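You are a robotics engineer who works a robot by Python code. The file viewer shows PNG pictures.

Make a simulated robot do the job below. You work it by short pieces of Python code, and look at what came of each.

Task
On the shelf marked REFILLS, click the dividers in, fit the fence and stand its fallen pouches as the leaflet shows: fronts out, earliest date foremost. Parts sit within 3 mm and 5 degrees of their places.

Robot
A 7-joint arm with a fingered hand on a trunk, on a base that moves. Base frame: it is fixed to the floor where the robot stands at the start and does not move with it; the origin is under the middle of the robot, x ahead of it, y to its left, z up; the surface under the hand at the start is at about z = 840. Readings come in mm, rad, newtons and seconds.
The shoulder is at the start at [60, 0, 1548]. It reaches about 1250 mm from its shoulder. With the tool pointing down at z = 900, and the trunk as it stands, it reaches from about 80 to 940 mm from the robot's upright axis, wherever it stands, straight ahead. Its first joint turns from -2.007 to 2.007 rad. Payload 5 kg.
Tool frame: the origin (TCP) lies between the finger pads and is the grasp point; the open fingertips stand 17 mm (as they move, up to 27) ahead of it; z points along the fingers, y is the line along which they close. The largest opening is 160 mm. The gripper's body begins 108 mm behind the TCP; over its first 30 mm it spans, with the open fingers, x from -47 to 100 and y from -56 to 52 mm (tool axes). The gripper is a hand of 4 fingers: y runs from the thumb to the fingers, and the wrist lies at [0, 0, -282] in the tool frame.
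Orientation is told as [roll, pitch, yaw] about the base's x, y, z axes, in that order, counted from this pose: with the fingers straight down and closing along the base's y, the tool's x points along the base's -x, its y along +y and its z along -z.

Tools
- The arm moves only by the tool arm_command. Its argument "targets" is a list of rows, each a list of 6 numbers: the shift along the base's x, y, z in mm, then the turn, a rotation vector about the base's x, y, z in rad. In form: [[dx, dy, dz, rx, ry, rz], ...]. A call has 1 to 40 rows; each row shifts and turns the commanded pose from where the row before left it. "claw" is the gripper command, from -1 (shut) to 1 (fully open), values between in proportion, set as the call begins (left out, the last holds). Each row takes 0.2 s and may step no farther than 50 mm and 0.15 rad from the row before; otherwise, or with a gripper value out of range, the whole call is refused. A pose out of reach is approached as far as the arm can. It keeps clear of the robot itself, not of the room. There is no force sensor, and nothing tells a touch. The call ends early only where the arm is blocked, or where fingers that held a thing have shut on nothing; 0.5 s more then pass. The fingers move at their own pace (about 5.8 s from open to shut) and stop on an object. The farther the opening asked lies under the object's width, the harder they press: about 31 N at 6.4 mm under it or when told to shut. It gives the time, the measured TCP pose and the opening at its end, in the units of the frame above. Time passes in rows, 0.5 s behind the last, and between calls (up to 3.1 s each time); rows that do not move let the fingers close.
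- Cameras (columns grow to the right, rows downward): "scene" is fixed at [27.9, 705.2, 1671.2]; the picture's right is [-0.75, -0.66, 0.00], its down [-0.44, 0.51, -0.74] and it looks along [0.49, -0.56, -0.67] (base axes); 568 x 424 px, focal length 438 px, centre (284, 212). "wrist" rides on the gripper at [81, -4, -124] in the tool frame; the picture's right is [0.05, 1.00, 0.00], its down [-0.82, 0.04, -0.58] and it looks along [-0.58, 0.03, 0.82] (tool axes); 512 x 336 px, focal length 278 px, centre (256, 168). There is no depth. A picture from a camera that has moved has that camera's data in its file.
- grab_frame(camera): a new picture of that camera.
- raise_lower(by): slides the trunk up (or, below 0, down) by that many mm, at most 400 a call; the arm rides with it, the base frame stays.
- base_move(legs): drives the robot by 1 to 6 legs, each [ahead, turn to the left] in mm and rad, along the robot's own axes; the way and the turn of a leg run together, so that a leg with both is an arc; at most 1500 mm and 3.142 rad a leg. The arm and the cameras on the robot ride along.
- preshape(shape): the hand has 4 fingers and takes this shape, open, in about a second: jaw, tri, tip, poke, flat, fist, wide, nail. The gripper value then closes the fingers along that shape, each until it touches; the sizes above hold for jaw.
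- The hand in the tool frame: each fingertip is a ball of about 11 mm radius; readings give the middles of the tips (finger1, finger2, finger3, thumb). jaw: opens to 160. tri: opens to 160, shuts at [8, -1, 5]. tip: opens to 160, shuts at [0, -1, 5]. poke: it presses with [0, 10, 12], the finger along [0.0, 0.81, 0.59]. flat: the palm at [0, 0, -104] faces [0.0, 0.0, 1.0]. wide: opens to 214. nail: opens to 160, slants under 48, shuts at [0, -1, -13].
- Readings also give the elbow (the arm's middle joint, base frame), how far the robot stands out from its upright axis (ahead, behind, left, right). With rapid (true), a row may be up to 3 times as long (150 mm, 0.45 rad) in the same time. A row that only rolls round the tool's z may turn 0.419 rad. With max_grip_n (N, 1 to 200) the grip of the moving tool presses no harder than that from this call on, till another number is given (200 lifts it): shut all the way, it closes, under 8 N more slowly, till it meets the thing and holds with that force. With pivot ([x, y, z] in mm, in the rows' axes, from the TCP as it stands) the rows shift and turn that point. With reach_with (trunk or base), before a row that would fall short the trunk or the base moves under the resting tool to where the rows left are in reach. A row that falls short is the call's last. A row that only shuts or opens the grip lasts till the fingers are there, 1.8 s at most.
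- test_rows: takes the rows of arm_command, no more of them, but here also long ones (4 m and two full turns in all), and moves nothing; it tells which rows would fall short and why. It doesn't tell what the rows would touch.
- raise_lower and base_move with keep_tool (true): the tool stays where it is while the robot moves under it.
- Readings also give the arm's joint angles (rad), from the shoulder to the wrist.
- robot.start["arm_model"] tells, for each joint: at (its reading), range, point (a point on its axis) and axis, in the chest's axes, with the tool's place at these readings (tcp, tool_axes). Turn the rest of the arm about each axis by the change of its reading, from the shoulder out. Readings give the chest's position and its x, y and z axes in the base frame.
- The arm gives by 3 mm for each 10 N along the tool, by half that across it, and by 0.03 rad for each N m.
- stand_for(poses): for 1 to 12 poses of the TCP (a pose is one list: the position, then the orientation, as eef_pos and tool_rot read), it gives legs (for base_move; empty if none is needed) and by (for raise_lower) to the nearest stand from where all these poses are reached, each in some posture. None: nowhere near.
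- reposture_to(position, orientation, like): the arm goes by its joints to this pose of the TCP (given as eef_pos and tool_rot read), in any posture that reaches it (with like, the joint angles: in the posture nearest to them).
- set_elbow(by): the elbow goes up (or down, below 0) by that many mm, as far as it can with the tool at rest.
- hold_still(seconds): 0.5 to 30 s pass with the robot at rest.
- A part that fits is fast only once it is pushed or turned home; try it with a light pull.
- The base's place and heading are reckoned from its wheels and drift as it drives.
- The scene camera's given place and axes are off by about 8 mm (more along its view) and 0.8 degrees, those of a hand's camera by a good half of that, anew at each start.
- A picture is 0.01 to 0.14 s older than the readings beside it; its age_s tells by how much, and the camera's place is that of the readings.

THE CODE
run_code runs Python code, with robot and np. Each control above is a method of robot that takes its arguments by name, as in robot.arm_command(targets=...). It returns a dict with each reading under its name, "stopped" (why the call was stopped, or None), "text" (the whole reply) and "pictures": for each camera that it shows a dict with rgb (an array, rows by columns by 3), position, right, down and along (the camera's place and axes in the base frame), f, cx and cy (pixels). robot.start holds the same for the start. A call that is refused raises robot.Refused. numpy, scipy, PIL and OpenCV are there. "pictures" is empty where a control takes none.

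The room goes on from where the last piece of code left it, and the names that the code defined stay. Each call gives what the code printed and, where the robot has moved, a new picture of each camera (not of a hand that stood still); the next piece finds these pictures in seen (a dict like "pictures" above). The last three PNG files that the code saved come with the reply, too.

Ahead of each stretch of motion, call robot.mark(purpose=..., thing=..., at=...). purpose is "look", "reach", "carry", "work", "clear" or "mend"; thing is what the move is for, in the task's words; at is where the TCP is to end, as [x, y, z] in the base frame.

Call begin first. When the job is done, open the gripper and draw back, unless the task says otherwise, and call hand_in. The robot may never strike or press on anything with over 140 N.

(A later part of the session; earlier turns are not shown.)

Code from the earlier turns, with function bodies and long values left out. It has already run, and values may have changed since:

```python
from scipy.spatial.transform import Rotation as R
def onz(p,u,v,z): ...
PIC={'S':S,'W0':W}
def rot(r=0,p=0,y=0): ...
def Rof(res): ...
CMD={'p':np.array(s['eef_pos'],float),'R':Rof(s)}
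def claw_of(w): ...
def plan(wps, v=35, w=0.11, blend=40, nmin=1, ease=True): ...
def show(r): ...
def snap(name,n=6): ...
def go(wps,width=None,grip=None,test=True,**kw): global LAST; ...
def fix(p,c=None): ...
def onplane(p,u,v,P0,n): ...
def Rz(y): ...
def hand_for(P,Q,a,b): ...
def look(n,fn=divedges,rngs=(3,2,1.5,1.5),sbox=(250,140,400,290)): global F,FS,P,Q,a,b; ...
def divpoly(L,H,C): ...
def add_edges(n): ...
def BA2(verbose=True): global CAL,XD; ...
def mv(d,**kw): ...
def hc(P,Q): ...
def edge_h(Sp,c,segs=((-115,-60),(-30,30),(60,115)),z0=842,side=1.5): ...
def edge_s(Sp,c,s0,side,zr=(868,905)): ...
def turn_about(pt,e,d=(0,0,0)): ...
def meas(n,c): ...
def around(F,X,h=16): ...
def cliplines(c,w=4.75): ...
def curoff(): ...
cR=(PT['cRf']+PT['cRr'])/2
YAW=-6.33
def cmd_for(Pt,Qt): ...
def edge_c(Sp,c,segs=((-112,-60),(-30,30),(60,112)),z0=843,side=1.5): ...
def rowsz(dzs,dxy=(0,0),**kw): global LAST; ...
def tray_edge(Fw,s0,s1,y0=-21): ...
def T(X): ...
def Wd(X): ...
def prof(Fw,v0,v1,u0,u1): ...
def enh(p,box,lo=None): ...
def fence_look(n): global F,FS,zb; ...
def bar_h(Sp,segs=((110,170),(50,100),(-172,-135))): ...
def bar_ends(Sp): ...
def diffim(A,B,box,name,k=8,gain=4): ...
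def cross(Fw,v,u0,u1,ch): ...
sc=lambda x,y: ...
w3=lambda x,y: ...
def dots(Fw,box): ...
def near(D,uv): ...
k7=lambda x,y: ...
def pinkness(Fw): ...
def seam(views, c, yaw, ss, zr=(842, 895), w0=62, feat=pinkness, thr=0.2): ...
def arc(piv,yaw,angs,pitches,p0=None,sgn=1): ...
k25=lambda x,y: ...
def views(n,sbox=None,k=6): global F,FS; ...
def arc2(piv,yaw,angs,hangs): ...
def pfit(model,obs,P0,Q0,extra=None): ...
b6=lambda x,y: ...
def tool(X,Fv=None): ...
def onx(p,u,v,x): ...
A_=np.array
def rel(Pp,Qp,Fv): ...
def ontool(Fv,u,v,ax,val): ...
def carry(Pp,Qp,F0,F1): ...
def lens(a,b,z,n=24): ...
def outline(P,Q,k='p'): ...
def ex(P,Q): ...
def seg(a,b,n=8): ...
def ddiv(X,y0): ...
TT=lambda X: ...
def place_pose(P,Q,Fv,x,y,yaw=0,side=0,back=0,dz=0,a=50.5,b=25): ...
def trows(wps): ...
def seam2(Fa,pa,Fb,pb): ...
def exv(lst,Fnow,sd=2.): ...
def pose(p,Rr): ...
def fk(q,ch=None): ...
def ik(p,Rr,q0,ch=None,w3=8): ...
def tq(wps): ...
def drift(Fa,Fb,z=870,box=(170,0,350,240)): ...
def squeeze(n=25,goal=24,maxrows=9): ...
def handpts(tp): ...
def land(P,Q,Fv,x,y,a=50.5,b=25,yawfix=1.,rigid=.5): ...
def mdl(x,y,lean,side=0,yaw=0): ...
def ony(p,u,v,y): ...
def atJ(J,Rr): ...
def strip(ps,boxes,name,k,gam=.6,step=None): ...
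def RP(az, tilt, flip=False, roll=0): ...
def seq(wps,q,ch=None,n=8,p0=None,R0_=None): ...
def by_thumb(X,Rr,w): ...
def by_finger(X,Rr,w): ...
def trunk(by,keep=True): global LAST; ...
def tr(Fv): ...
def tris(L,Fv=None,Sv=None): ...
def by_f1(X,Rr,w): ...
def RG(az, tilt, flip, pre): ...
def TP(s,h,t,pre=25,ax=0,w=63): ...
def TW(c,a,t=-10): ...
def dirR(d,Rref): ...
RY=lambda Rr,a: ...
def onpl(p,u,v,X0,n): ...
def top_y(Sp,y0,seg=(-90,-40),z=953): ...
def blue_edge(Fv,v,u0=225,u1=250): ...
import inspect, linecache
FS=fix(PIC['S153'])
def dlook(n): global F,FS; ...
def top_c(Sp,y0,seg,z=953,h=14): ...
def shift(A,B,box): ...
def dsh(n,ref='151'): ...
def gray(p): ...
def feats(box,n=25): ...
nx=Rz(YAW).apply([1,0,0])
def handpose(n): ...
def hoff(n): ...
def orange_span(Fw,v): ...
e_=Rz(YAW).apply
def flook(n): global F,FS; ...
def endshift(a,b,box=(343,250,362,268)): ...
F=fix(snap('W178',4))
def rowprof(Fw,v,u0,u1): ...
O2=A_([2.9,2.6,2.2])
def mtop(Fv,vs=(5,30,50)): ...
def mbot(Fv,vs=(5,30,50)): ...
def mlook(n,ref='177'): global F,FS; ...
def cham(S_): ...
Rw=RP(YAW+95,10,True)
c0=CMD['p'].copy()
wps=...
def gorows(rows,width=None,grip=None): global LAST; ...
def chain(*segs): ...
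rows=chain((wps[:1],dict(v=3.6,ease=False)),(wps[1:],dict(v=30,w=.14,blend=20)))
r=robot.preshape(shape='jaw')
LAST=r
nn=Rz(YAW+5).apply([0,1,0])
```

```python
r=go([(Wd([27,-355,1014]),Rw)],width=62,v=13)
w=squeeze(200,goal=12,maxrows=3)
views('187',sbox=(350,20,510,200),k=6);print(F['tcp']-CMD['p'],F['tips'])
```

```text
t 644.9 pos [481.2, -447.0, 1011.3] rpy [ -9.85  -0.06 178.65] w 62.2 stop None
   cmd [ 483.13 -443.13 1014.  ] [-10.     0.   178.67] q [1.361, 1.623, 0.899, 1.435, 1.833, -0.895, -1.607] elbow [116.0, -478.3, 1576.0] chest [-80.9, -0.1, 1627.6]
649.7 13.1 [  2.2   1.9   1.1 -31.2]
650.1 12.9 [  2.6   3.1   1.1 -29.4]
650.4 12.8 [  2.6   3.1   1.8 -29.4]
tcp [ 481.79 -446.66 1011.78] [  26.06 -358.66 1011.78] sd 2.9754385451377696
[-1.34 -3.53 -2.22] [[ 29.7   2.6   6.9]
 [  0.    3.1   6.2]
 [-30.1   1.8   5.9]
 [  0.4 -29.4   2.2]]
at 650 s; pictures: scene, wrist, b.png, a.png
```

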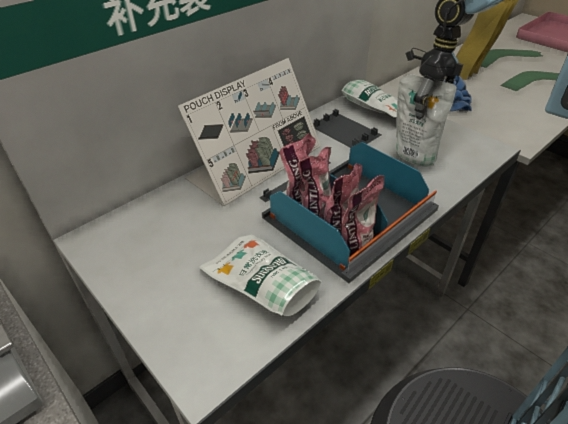

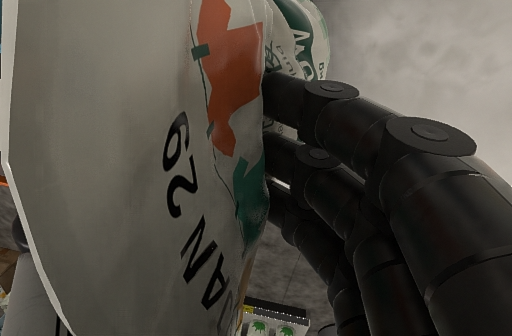

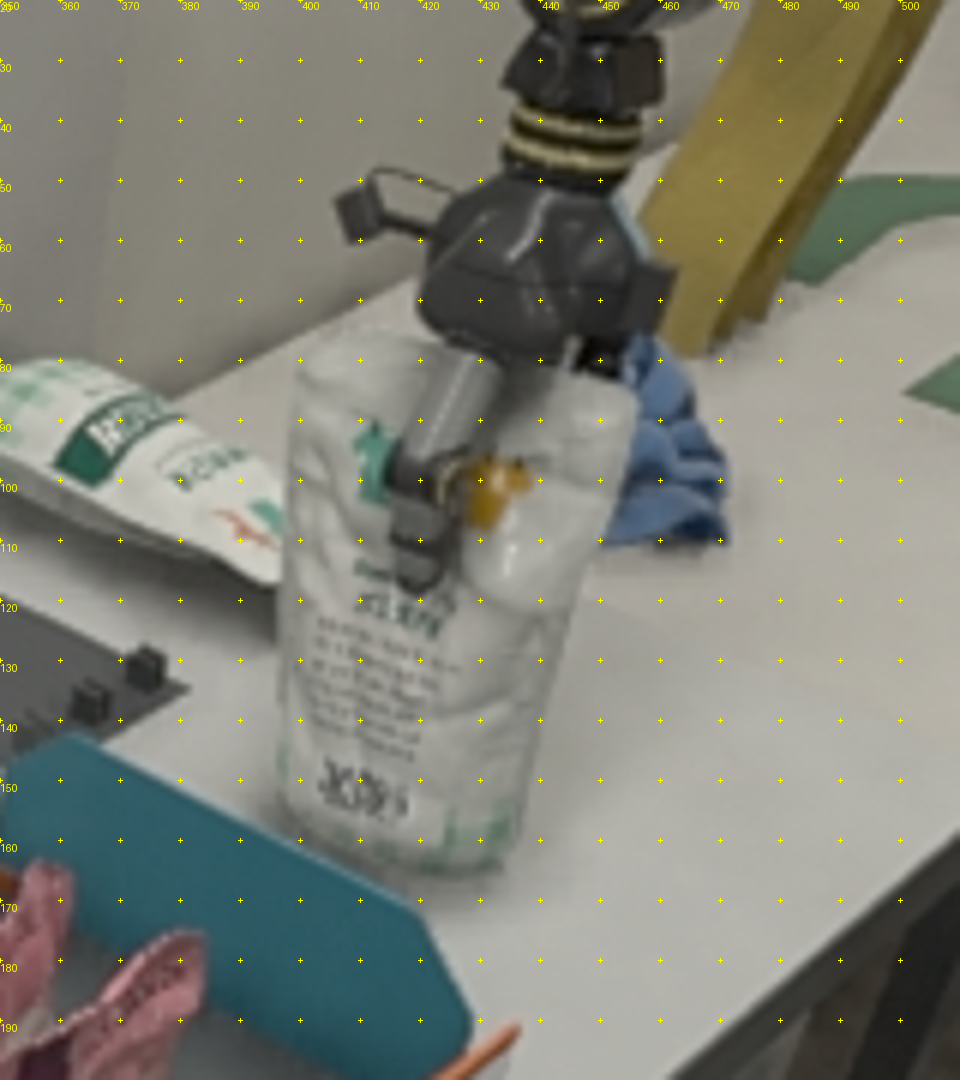

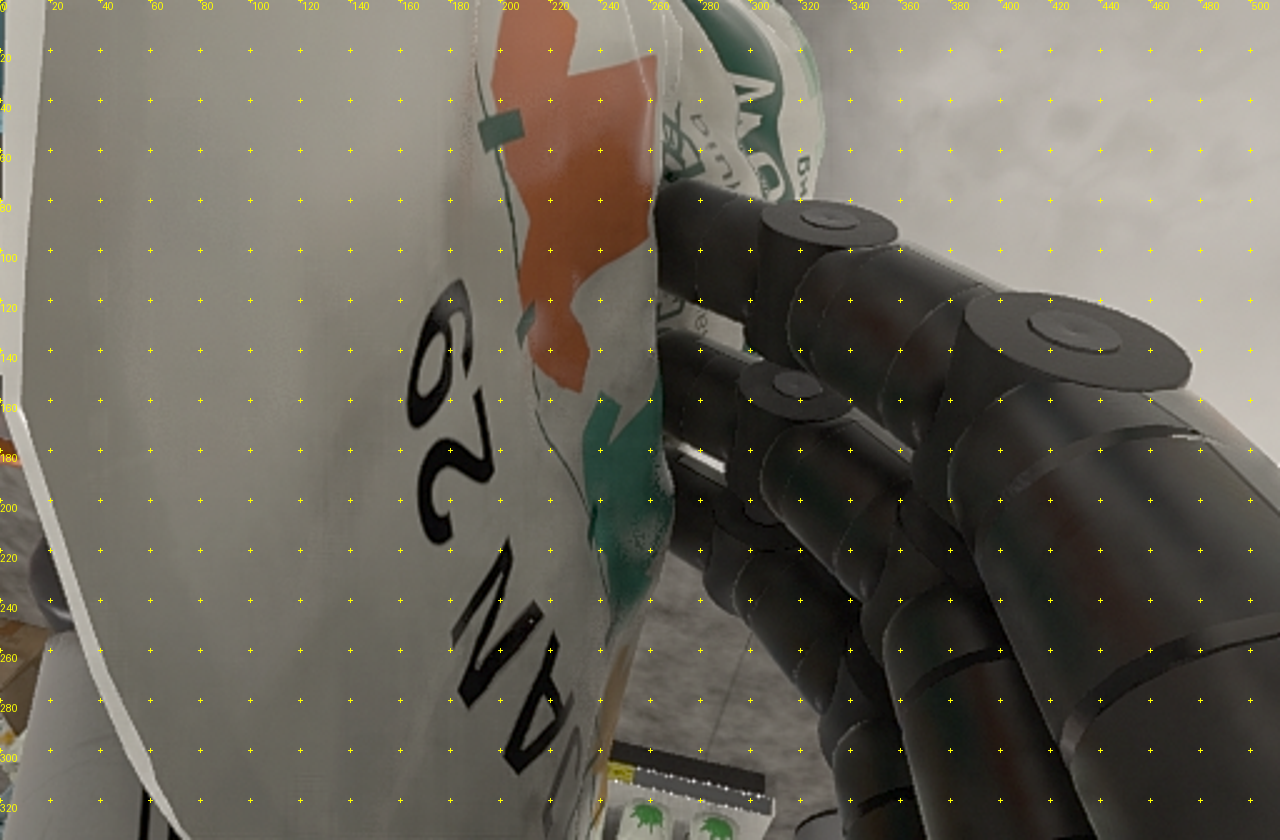

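```python
robot.mark(purpose='carry',thing='white pouch 05 JAN 29',at=[float(round(x)) for x in Wd([78,-74,1016])])
r=go([(CMD['p']+[0,0,40],None)],v=14)
views('188',sbox=(350,20,510,200),k=6);print(F['tcp']-CMD['p'],F['tips'])
print(shift(PIC['W187'],PIC['W188'],(185,20,258,160)))
strip([fix(PIC['S187']),FS],(385,50,475,180),'b.png',7,gam=.9,step=10)
```

```text
t 652.0 pos [481.7, -446.8, 1053.1] rpy [ -9.28  -0.06 178.71] w 11.7 stop None
   cmd [ 483.13 -443.13 1054.  ] [-10.     0.   178.67] q [1.384, 1.566, 0.929, 1.497, 1.834, -0.923, -1.576] elbow [102.2, -483.9, 1605.1] chest [-79.6, -0.0, 1627.4]
tcp [ 482.87 -447.14 1053.29] [  27.18 -359.02 1053.29] sd 5.2446233853174835
[-0.26 -4.01 -0.71] [[ 30.1   1.6   5.9]
 [  0.4   3.4   7. ]
 [-30.3   2.5   7. ]
 [  0.4 -29.1   1.7]]
[10.5  18.79  0.52]
at 653 s; pictures: scene, wrist, a.png, b.png
```

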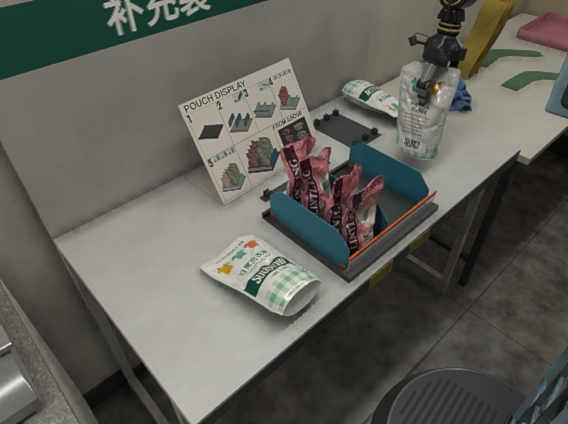

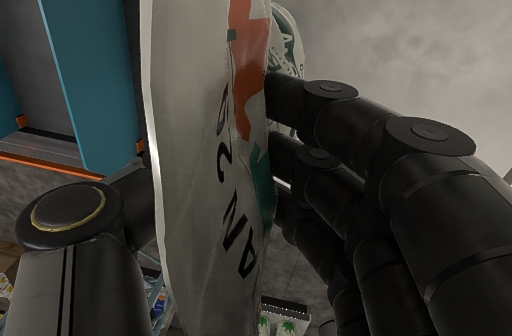

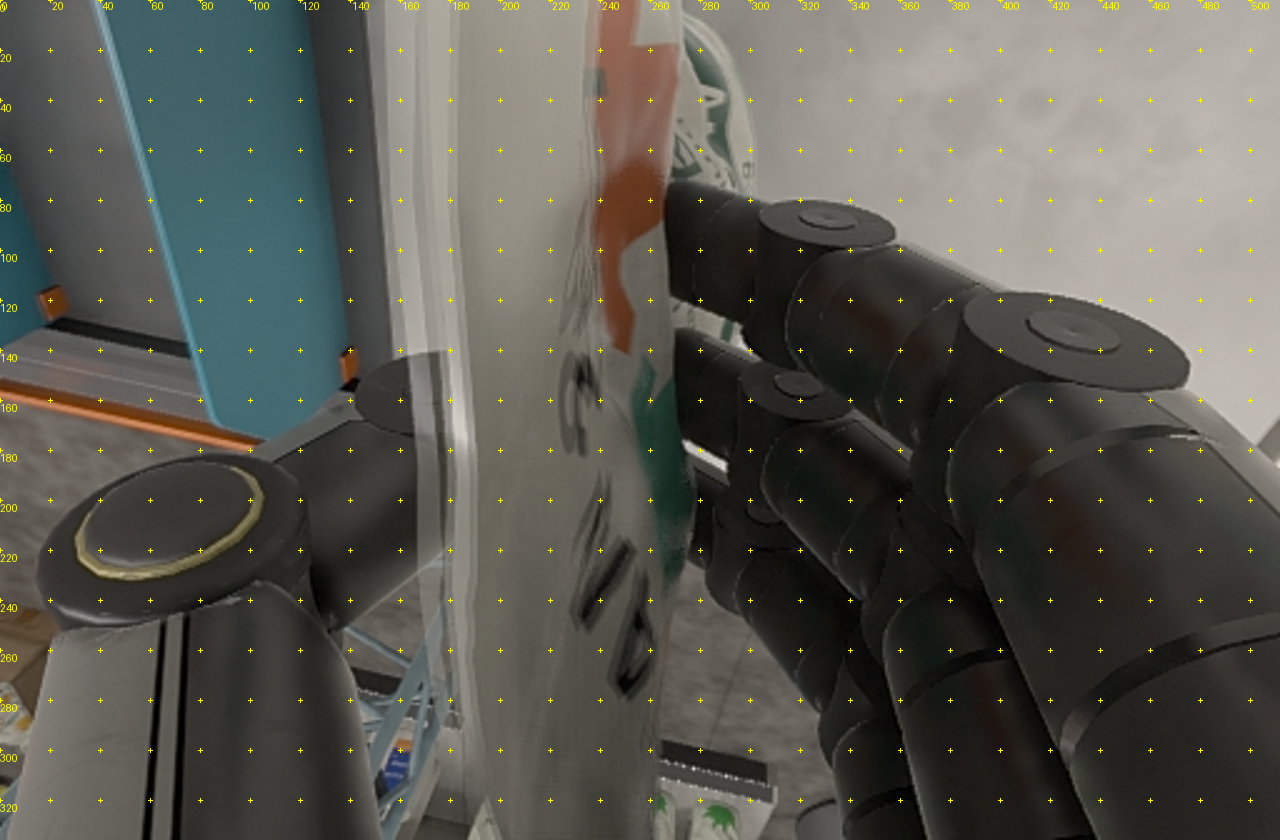

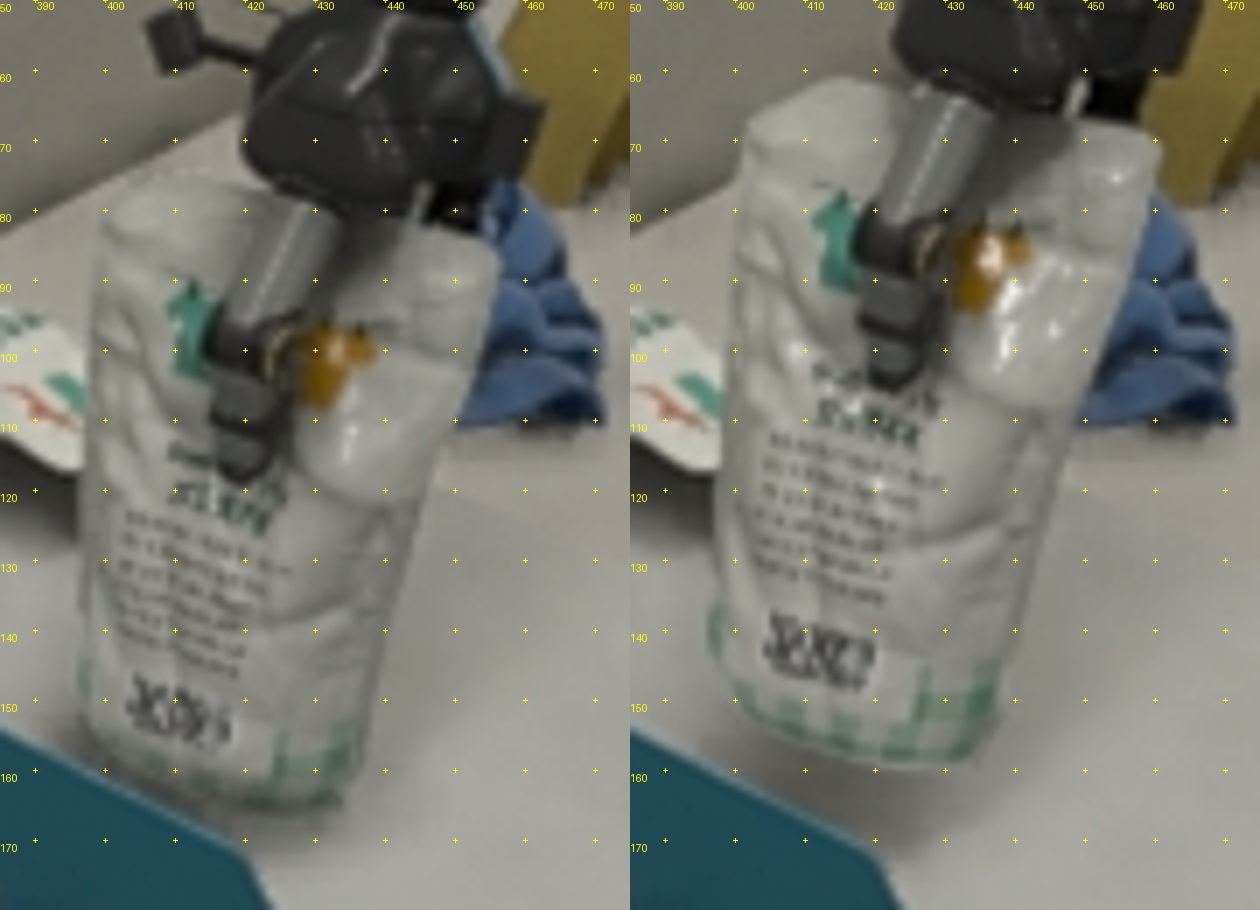

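```python
views('189',sbox=(350,20,510,200),k=6);print(F['tcp']-CMD['p'],F['tips'],F['w'])
strip([fix(PIC['S188']),FS],(385,50,475,180),'b.png',7,gam=.9,step=10)
print(shift(PIC['S188'],PIC['S189'],(408,74,445,95)))
Rp=RP(YAW,6,True)
c0=CMD['p'].copy()
wps=[(c0+[0,0,105],RP(YAW+90,8,True)),(Wd([45,-230,1175]),RP(YAW+45,6,True)),(Wd([70,-76,1165])+O2,Rp)]
print(tq(wps+[(Wd([70,-76,1016])+O2,Rp)]))
q=seq(wps+[(Wd([70,-76,1016])+O2,Rp)],A_(LAST['joint angles']))
```

```text
tcp [ 482.82 -447.08 1053.21] [  27.12 -358.96 1053.21] sd 1.659036325418584
[-0.31 -3.95 -0.79] [[ 30.1   1.6   5.9]
 [  0.4   3.4   7. ]
 [-30.3   2.5   7. ]
 [  0.4 -29.1   1.7]] 11.7
[-0.   0.1  1. ]
ok
[ 483. -443. 1159.] [ 1.39  1.36  0.93  1.64  1.95 -0.91 -1.46] 0.0 elbow [ 101. -480. 1705.] wrist [ 479. -482. 1438.]
[ 515. -321. 1175.] [ 1.29  1.28  0.93  1.88  1.73 -0.78 -0.25] 0.0 elbow [ 149. -457. 1743.] wrist [ 492. -339. 1455.]
[ 560. -168. 1167.] [ 1.03  1.29  0.93  1.97  1.49 -0.82  1.02] 0.0 elbow [ 260. -399. 1741.] wrist [ 530. -165. 1447.]
[ 560. -168. 1018.] [ 1.06  1.63  0.92  1.81  1.22 -0.9   1.03] 0.0 elbow [ 255. -415. 1573.] wrist [ 530. -165. 1298.]
at 653 s; pictures: scene, wrist, a.png, b.png
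```

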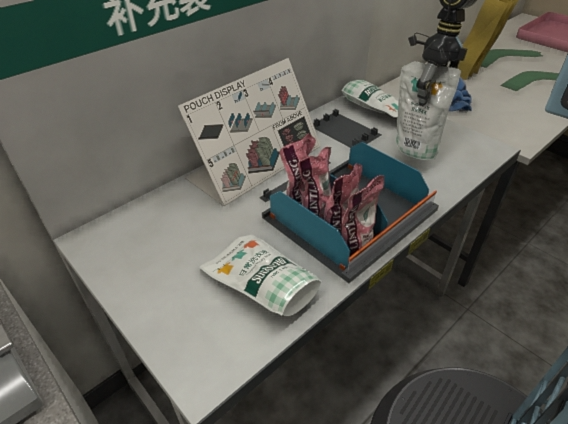

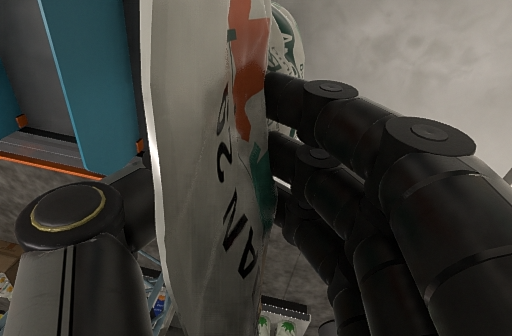

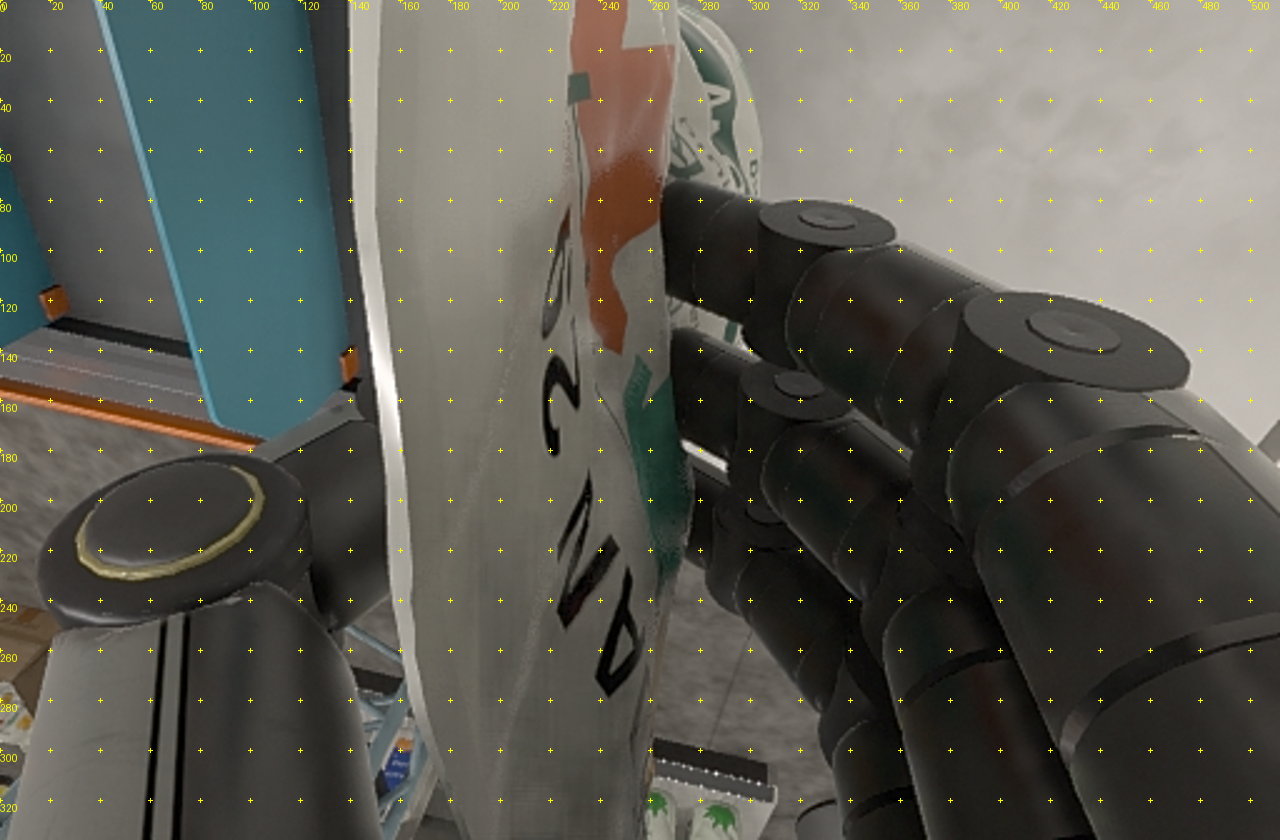

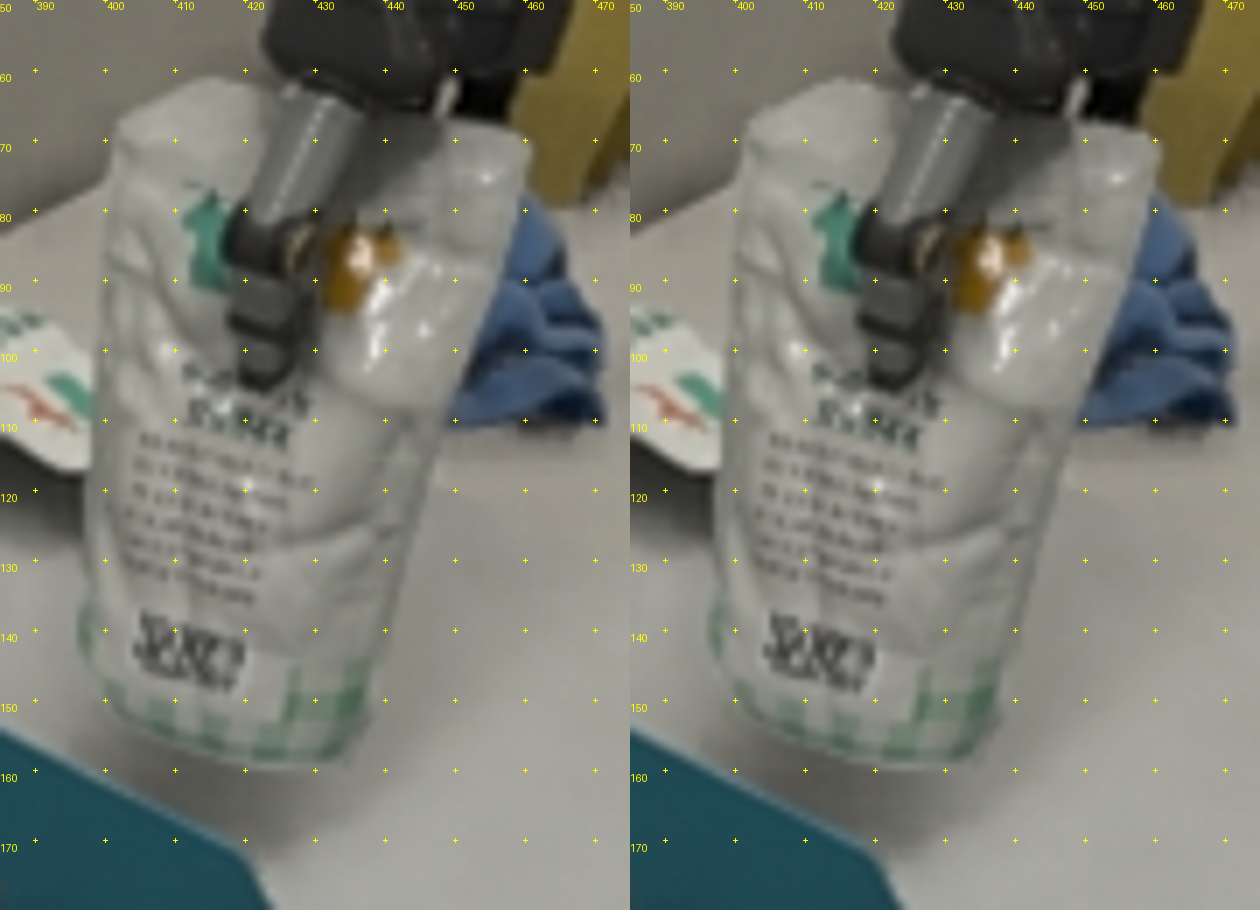

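```python
wps=[(c0+[0,0,108],RP(YAW+88,8,True)),(Wd([45,-230,1172]),RP(YAW+45,6,True)),(Wd([68,-80,1150])+O2,Rp)]
r=go(wps,v=26,w=.11,blend=35)
_=snap('tmp',3)
views('190',sbox=(290,20,450,220),k=5.5);print(F['tcp']-CMD['p'],F['tips'],F['w'])
```

```text
t 658.0 pos [554.9, -177.8, 1148.7] rpy [-5.73 -0.11 83.82] w 10.7 stop None
   cmd [ 557.1  -171.72 1152.2 ] [-6.   -0.   83.67] q [0.967, 1.234, 0.805, 1.962, 1.527, -0.693, 1.026] elbow [279.6, -378.1, 1762.8] chest [-80.9, -0.5, 1626.0]
tcp [ 554.94 -177.21 1147.58] [  69.05  -82.78 1147.58] sd 4.4346805460260175
[-2.16 -5.48 -4.62] [[ 29.9   1.1   5.9]
 [  0.4   3.4   7. ]
 [-30.3   2.5   7. ]
 [ -0.6 -25.1   1.2]] 10.7
at 660 s; pictures: scene, wrist, b.png, a.png
```

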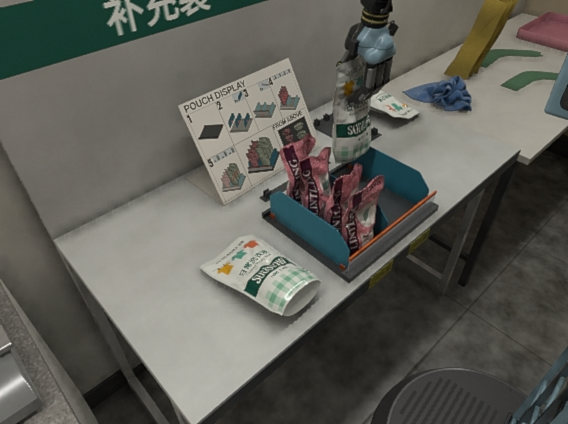

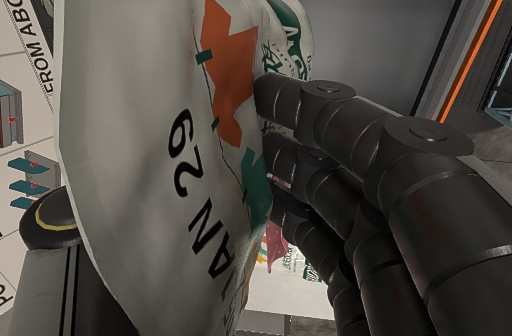

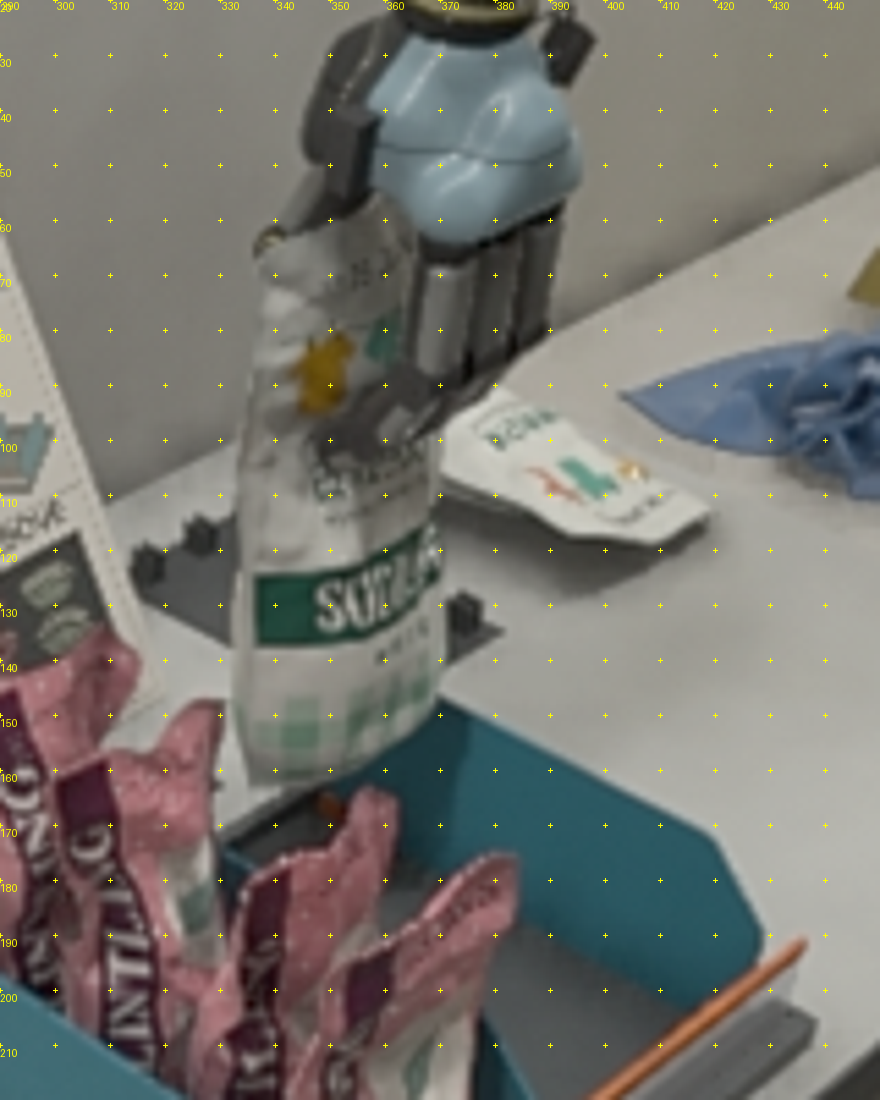

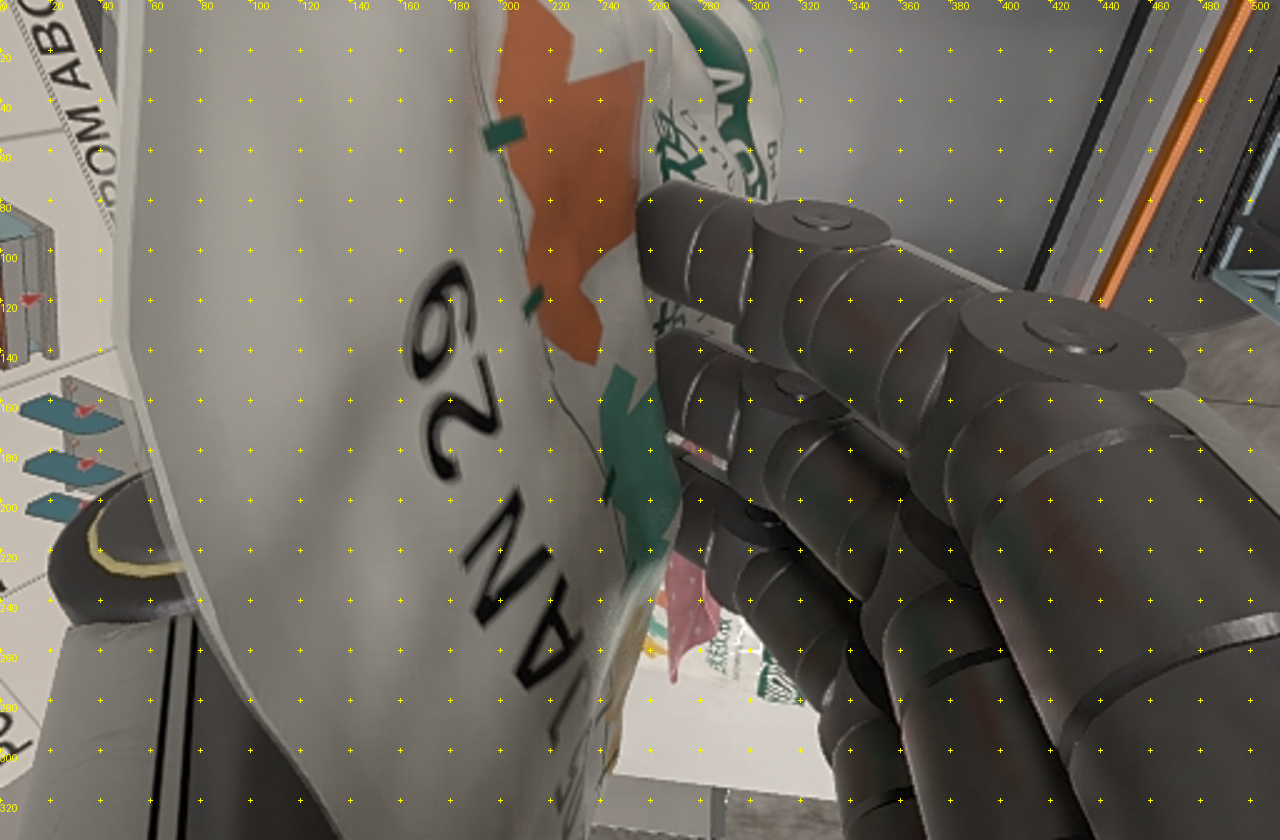

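```python
for z in (965,972,979): print('left foot corner',T(onz(FS,335.7,162,z)).round(0))
print('belly front (wrist)',[T(onz(F,*uv,1020)).round(0) for uv in [(297,0),(308,20),(313,55),(312,78)]])
for x in (80,88): print('left seam',[T(onplane(FS,*uv,Wd([x,0,0]),nx)).round(0) for uv in [(335.7,162),(332,146),(331.7,130),(333.5,100),(337,70)]])
print('front/right outline',[T(onz(FS,*uv,z)).round(0) for uv,z in [((347,163),972),((358,159),972),((368,152),975),((371,135),1020)]])
print(LAST['time_s'],T(F['tcp']))
```

```text
left foot corner [ 76. -20. 965.]
left foot corner [ 69. -13. 972.]
left foot corner [ 63.  -5. 979.]
belly front (wrist) [array([  59., -144., 1020.]), array([  48., -131., 1020.]), array([  40., -106., 1020.]), array([  38.,  -87., 1020.])]
left seam [array([ 80., -26., 960.]), array([  80.,   -5., 1022.]), array([  80.,    1., 1074.]), array([  80.,    2., 1158.]), array([  80.,   -2., 1233.])]
left seam [array([ 88., -36., 951.]), array([  88.,  -15., 1014.]), array([  88.,   -9., 1066.]), array([  88.,   -7., 1152.]), array([  88.,  -12., 1227.])]
front/right outline [array([ 45., -31., 972.]), array([ 37., -67., 972.]), array([  36., -109.,  975.]), array([  44., -124., 1020.])]
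658.0 [  69.05  -82.78 1147.58]
at 660 s; pictures: none, as the robot has not moved
```

```python
c0=CMD['p'].copy()
r=go([(c0+e_([8,7.5,-12]),None),(c0+e_([9,7.5,-100]),None),(c0+e_([10,7.5,-135]),None)],v=16,blend=8)
views('191',sbox=(290,60,450,260),k=5.5);print(F['tcp']-CMD['p'],F['tips'],F['w'])
def state(n):
    S_=PIC['S'+n];print(n,'mid',cham(S_),'right',shift(PIC['S186'],S_,(404,162,432,190)),edge_c(S_,cR)[0],'left',top_y(S_,163,(-95,-60)),'fence',bar_h(S_))
state('190');state('191')
```

```text
t 665.7 pos [566.2, -169.2, 1016.9] rpy [-6.19 -0.06 84.05] w 10.8 stop None
   cmd [ 567.87 -165.37 1017.2 ] [-6.   -0.   83.67] q [0.878, 1.447, 0.695, 1.792, 1.349, -0.637, 1.115] elbow [320.7, -367.4, 1656.7] chest [-80.5, 0.4, 1627.3]
tcp [ 566.25 -170.36 1016.85] [  79.53  -74.73 1016.85] sd 3.7296614301618827
[-1.62 -4.99 -0.35] [[ 30.   -0.8   6.2]
 [  0.1   1.5   6.7]
 [-29.9   0.9   6. ]
 [ -0.6 -23.8  -0.2]] 10.8
190 mid 21.2 right [1.63 1.75 0.73] 842.3 left 162.8 fence [909.22, 907.8, 905.57]
191 mid 21.3 right [1.38 1.55 0.74] 842.1 left 162.8 fence [909.14, 907.72, 905.58]
at 667 s; pictures: scene, wrist, b.png, a.png
```

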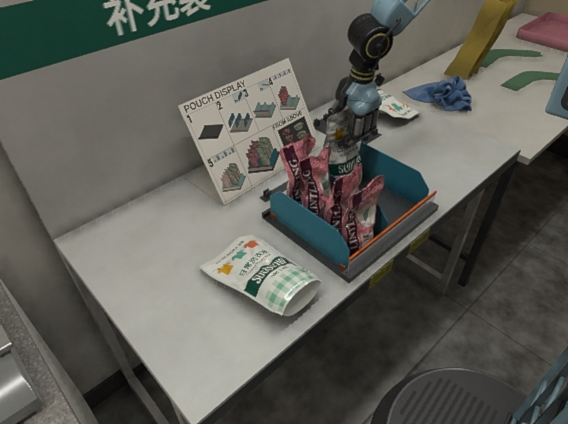

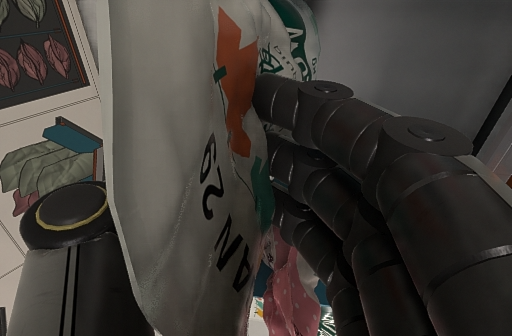

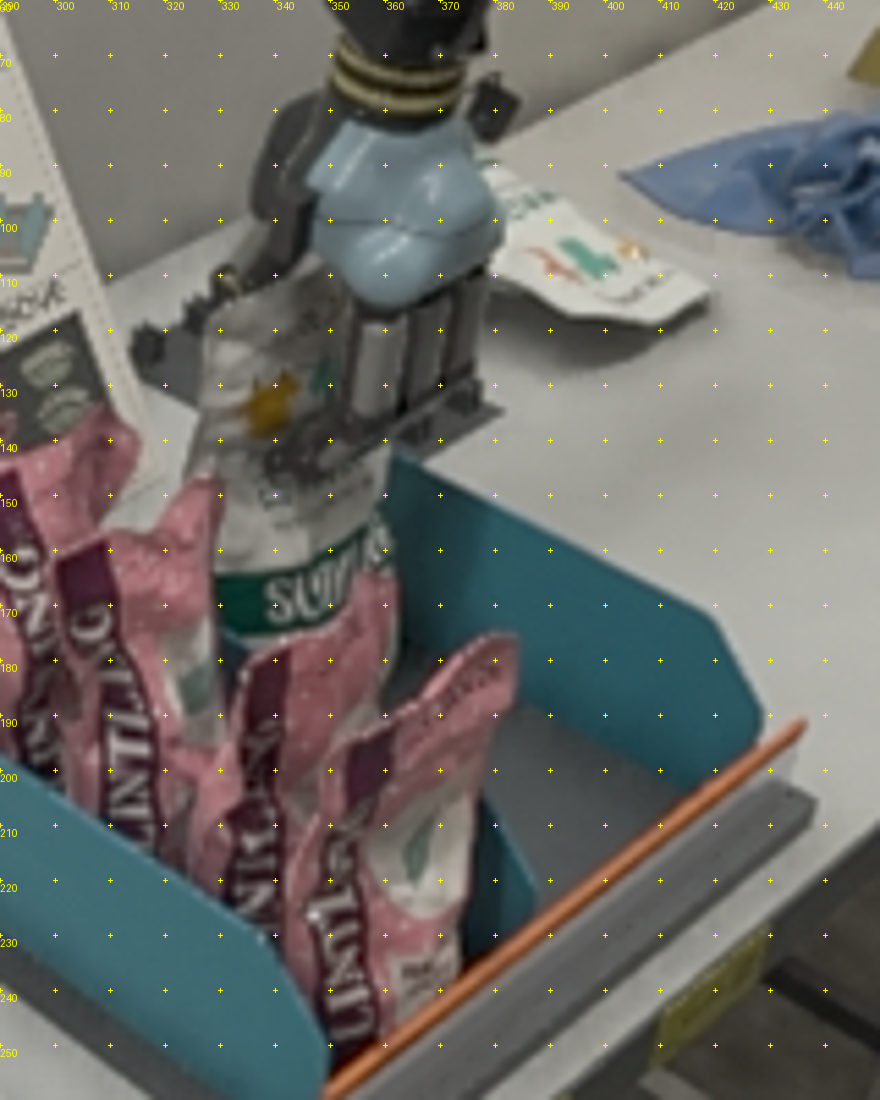

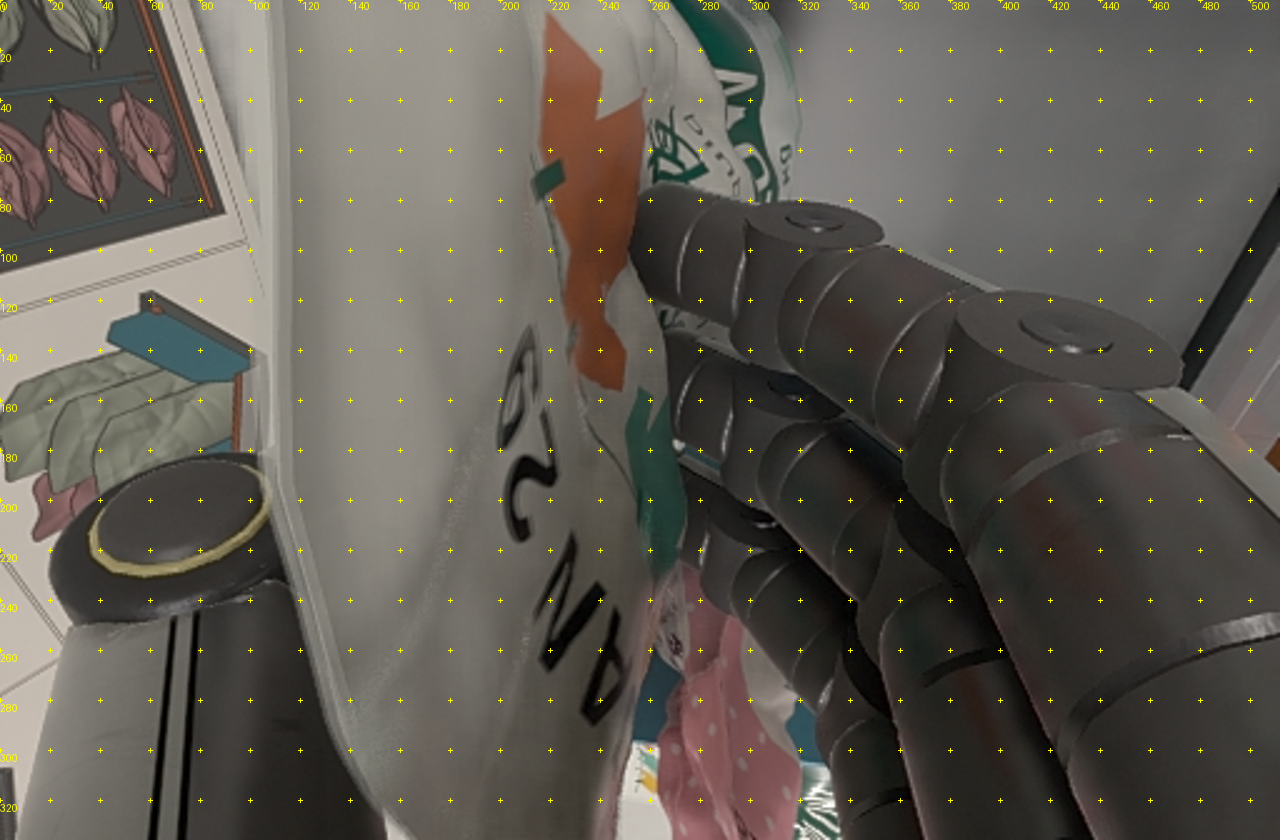

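```python
def state(n):
    S_=PIC['S'+n];print(n,'mid(21.3)',cham(S_),'right(-162.3)',top_y(S_,-165,(-98,-70)),shift(PIC['S190'],S_,(408,164,432,190)),'left(162.7)',top_y(S_,163,(-95,-60)),'fence(909,907.7,905.7)',bar_h(S_))
state('190');state('191')
print('belly front (wrist)',[T(onz(F,*uv,885)).round(0) for uv in [(309,0),(316,20),(320,50),(317,78)]])
robot.mark(purpose='clear',thing='white pouch 05 JAN 29',at=[float(round(x)) for x in Wd([80,-74,1150])])
r=go([(CMD['p']+e_([5,0,0]),None)],width=72,nmin=10,ease=False)
views('192',sbox=(290,60,450,260),k=5.5);print(F['tcp']-CMD['p'],F['tips'],F['w']);state('192')
```

```text
190 mid(21.3) 21.2 right(-162.3) -162.6 [0. 0. 1.] left(162.7) 162.8 fence(909,907.7,905.7) [909.22, 907.8, 905.57]
191 mid(21.3) 21.3 right(-162.3) -162.6 [-0.07 -0.06  1.  ] left(162.7) 162.8 fence(909,907.7,905.7) [909.14, 907.72, 905.58]
belly front (wrist) [array([  61., -136.,  885.]), array([  53., -123.,  885.]), array([  46., -101.,  885.]), array([ 44., -78., 885.])]
t 669.9 pos [570.8, -170.7, 1013.1] rpy [-6.07 -0.06 83.94] w 72.9 stop None
   cmd [ 572.84 -165.92 1017.2 ] [-6.   -0.   83.67] q [0.871, 1.456, 0.691, 1.775, 1.358, -0.634, 1.105] elbow [320.6, -362.3, 1652.2] chest [-80.2, 0.5, 1627.2]
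tcp [ 569.45 -170.41 1014.33] [  82.72  -74.43 1014.33] sd 1.0824741258478674
[-3.39 -4.48 -2.87] [[ 30.2  47.1   7. ]
 [ -0.2  46.9   6.4]
 [-30.4  46.2   7. ]
 [ -0.8 -48.9   4.3]] 72.9
192 mid(21.3) 21.3 right(-162.3) -162.6 [-0.06 -0.03  1.  ] left(162.7) 162.8 fence(909,907.7,905.7) [909.1, 907.8, 905.6]
at 670 s; pictures: scene, wrist, b.png, a.png
```

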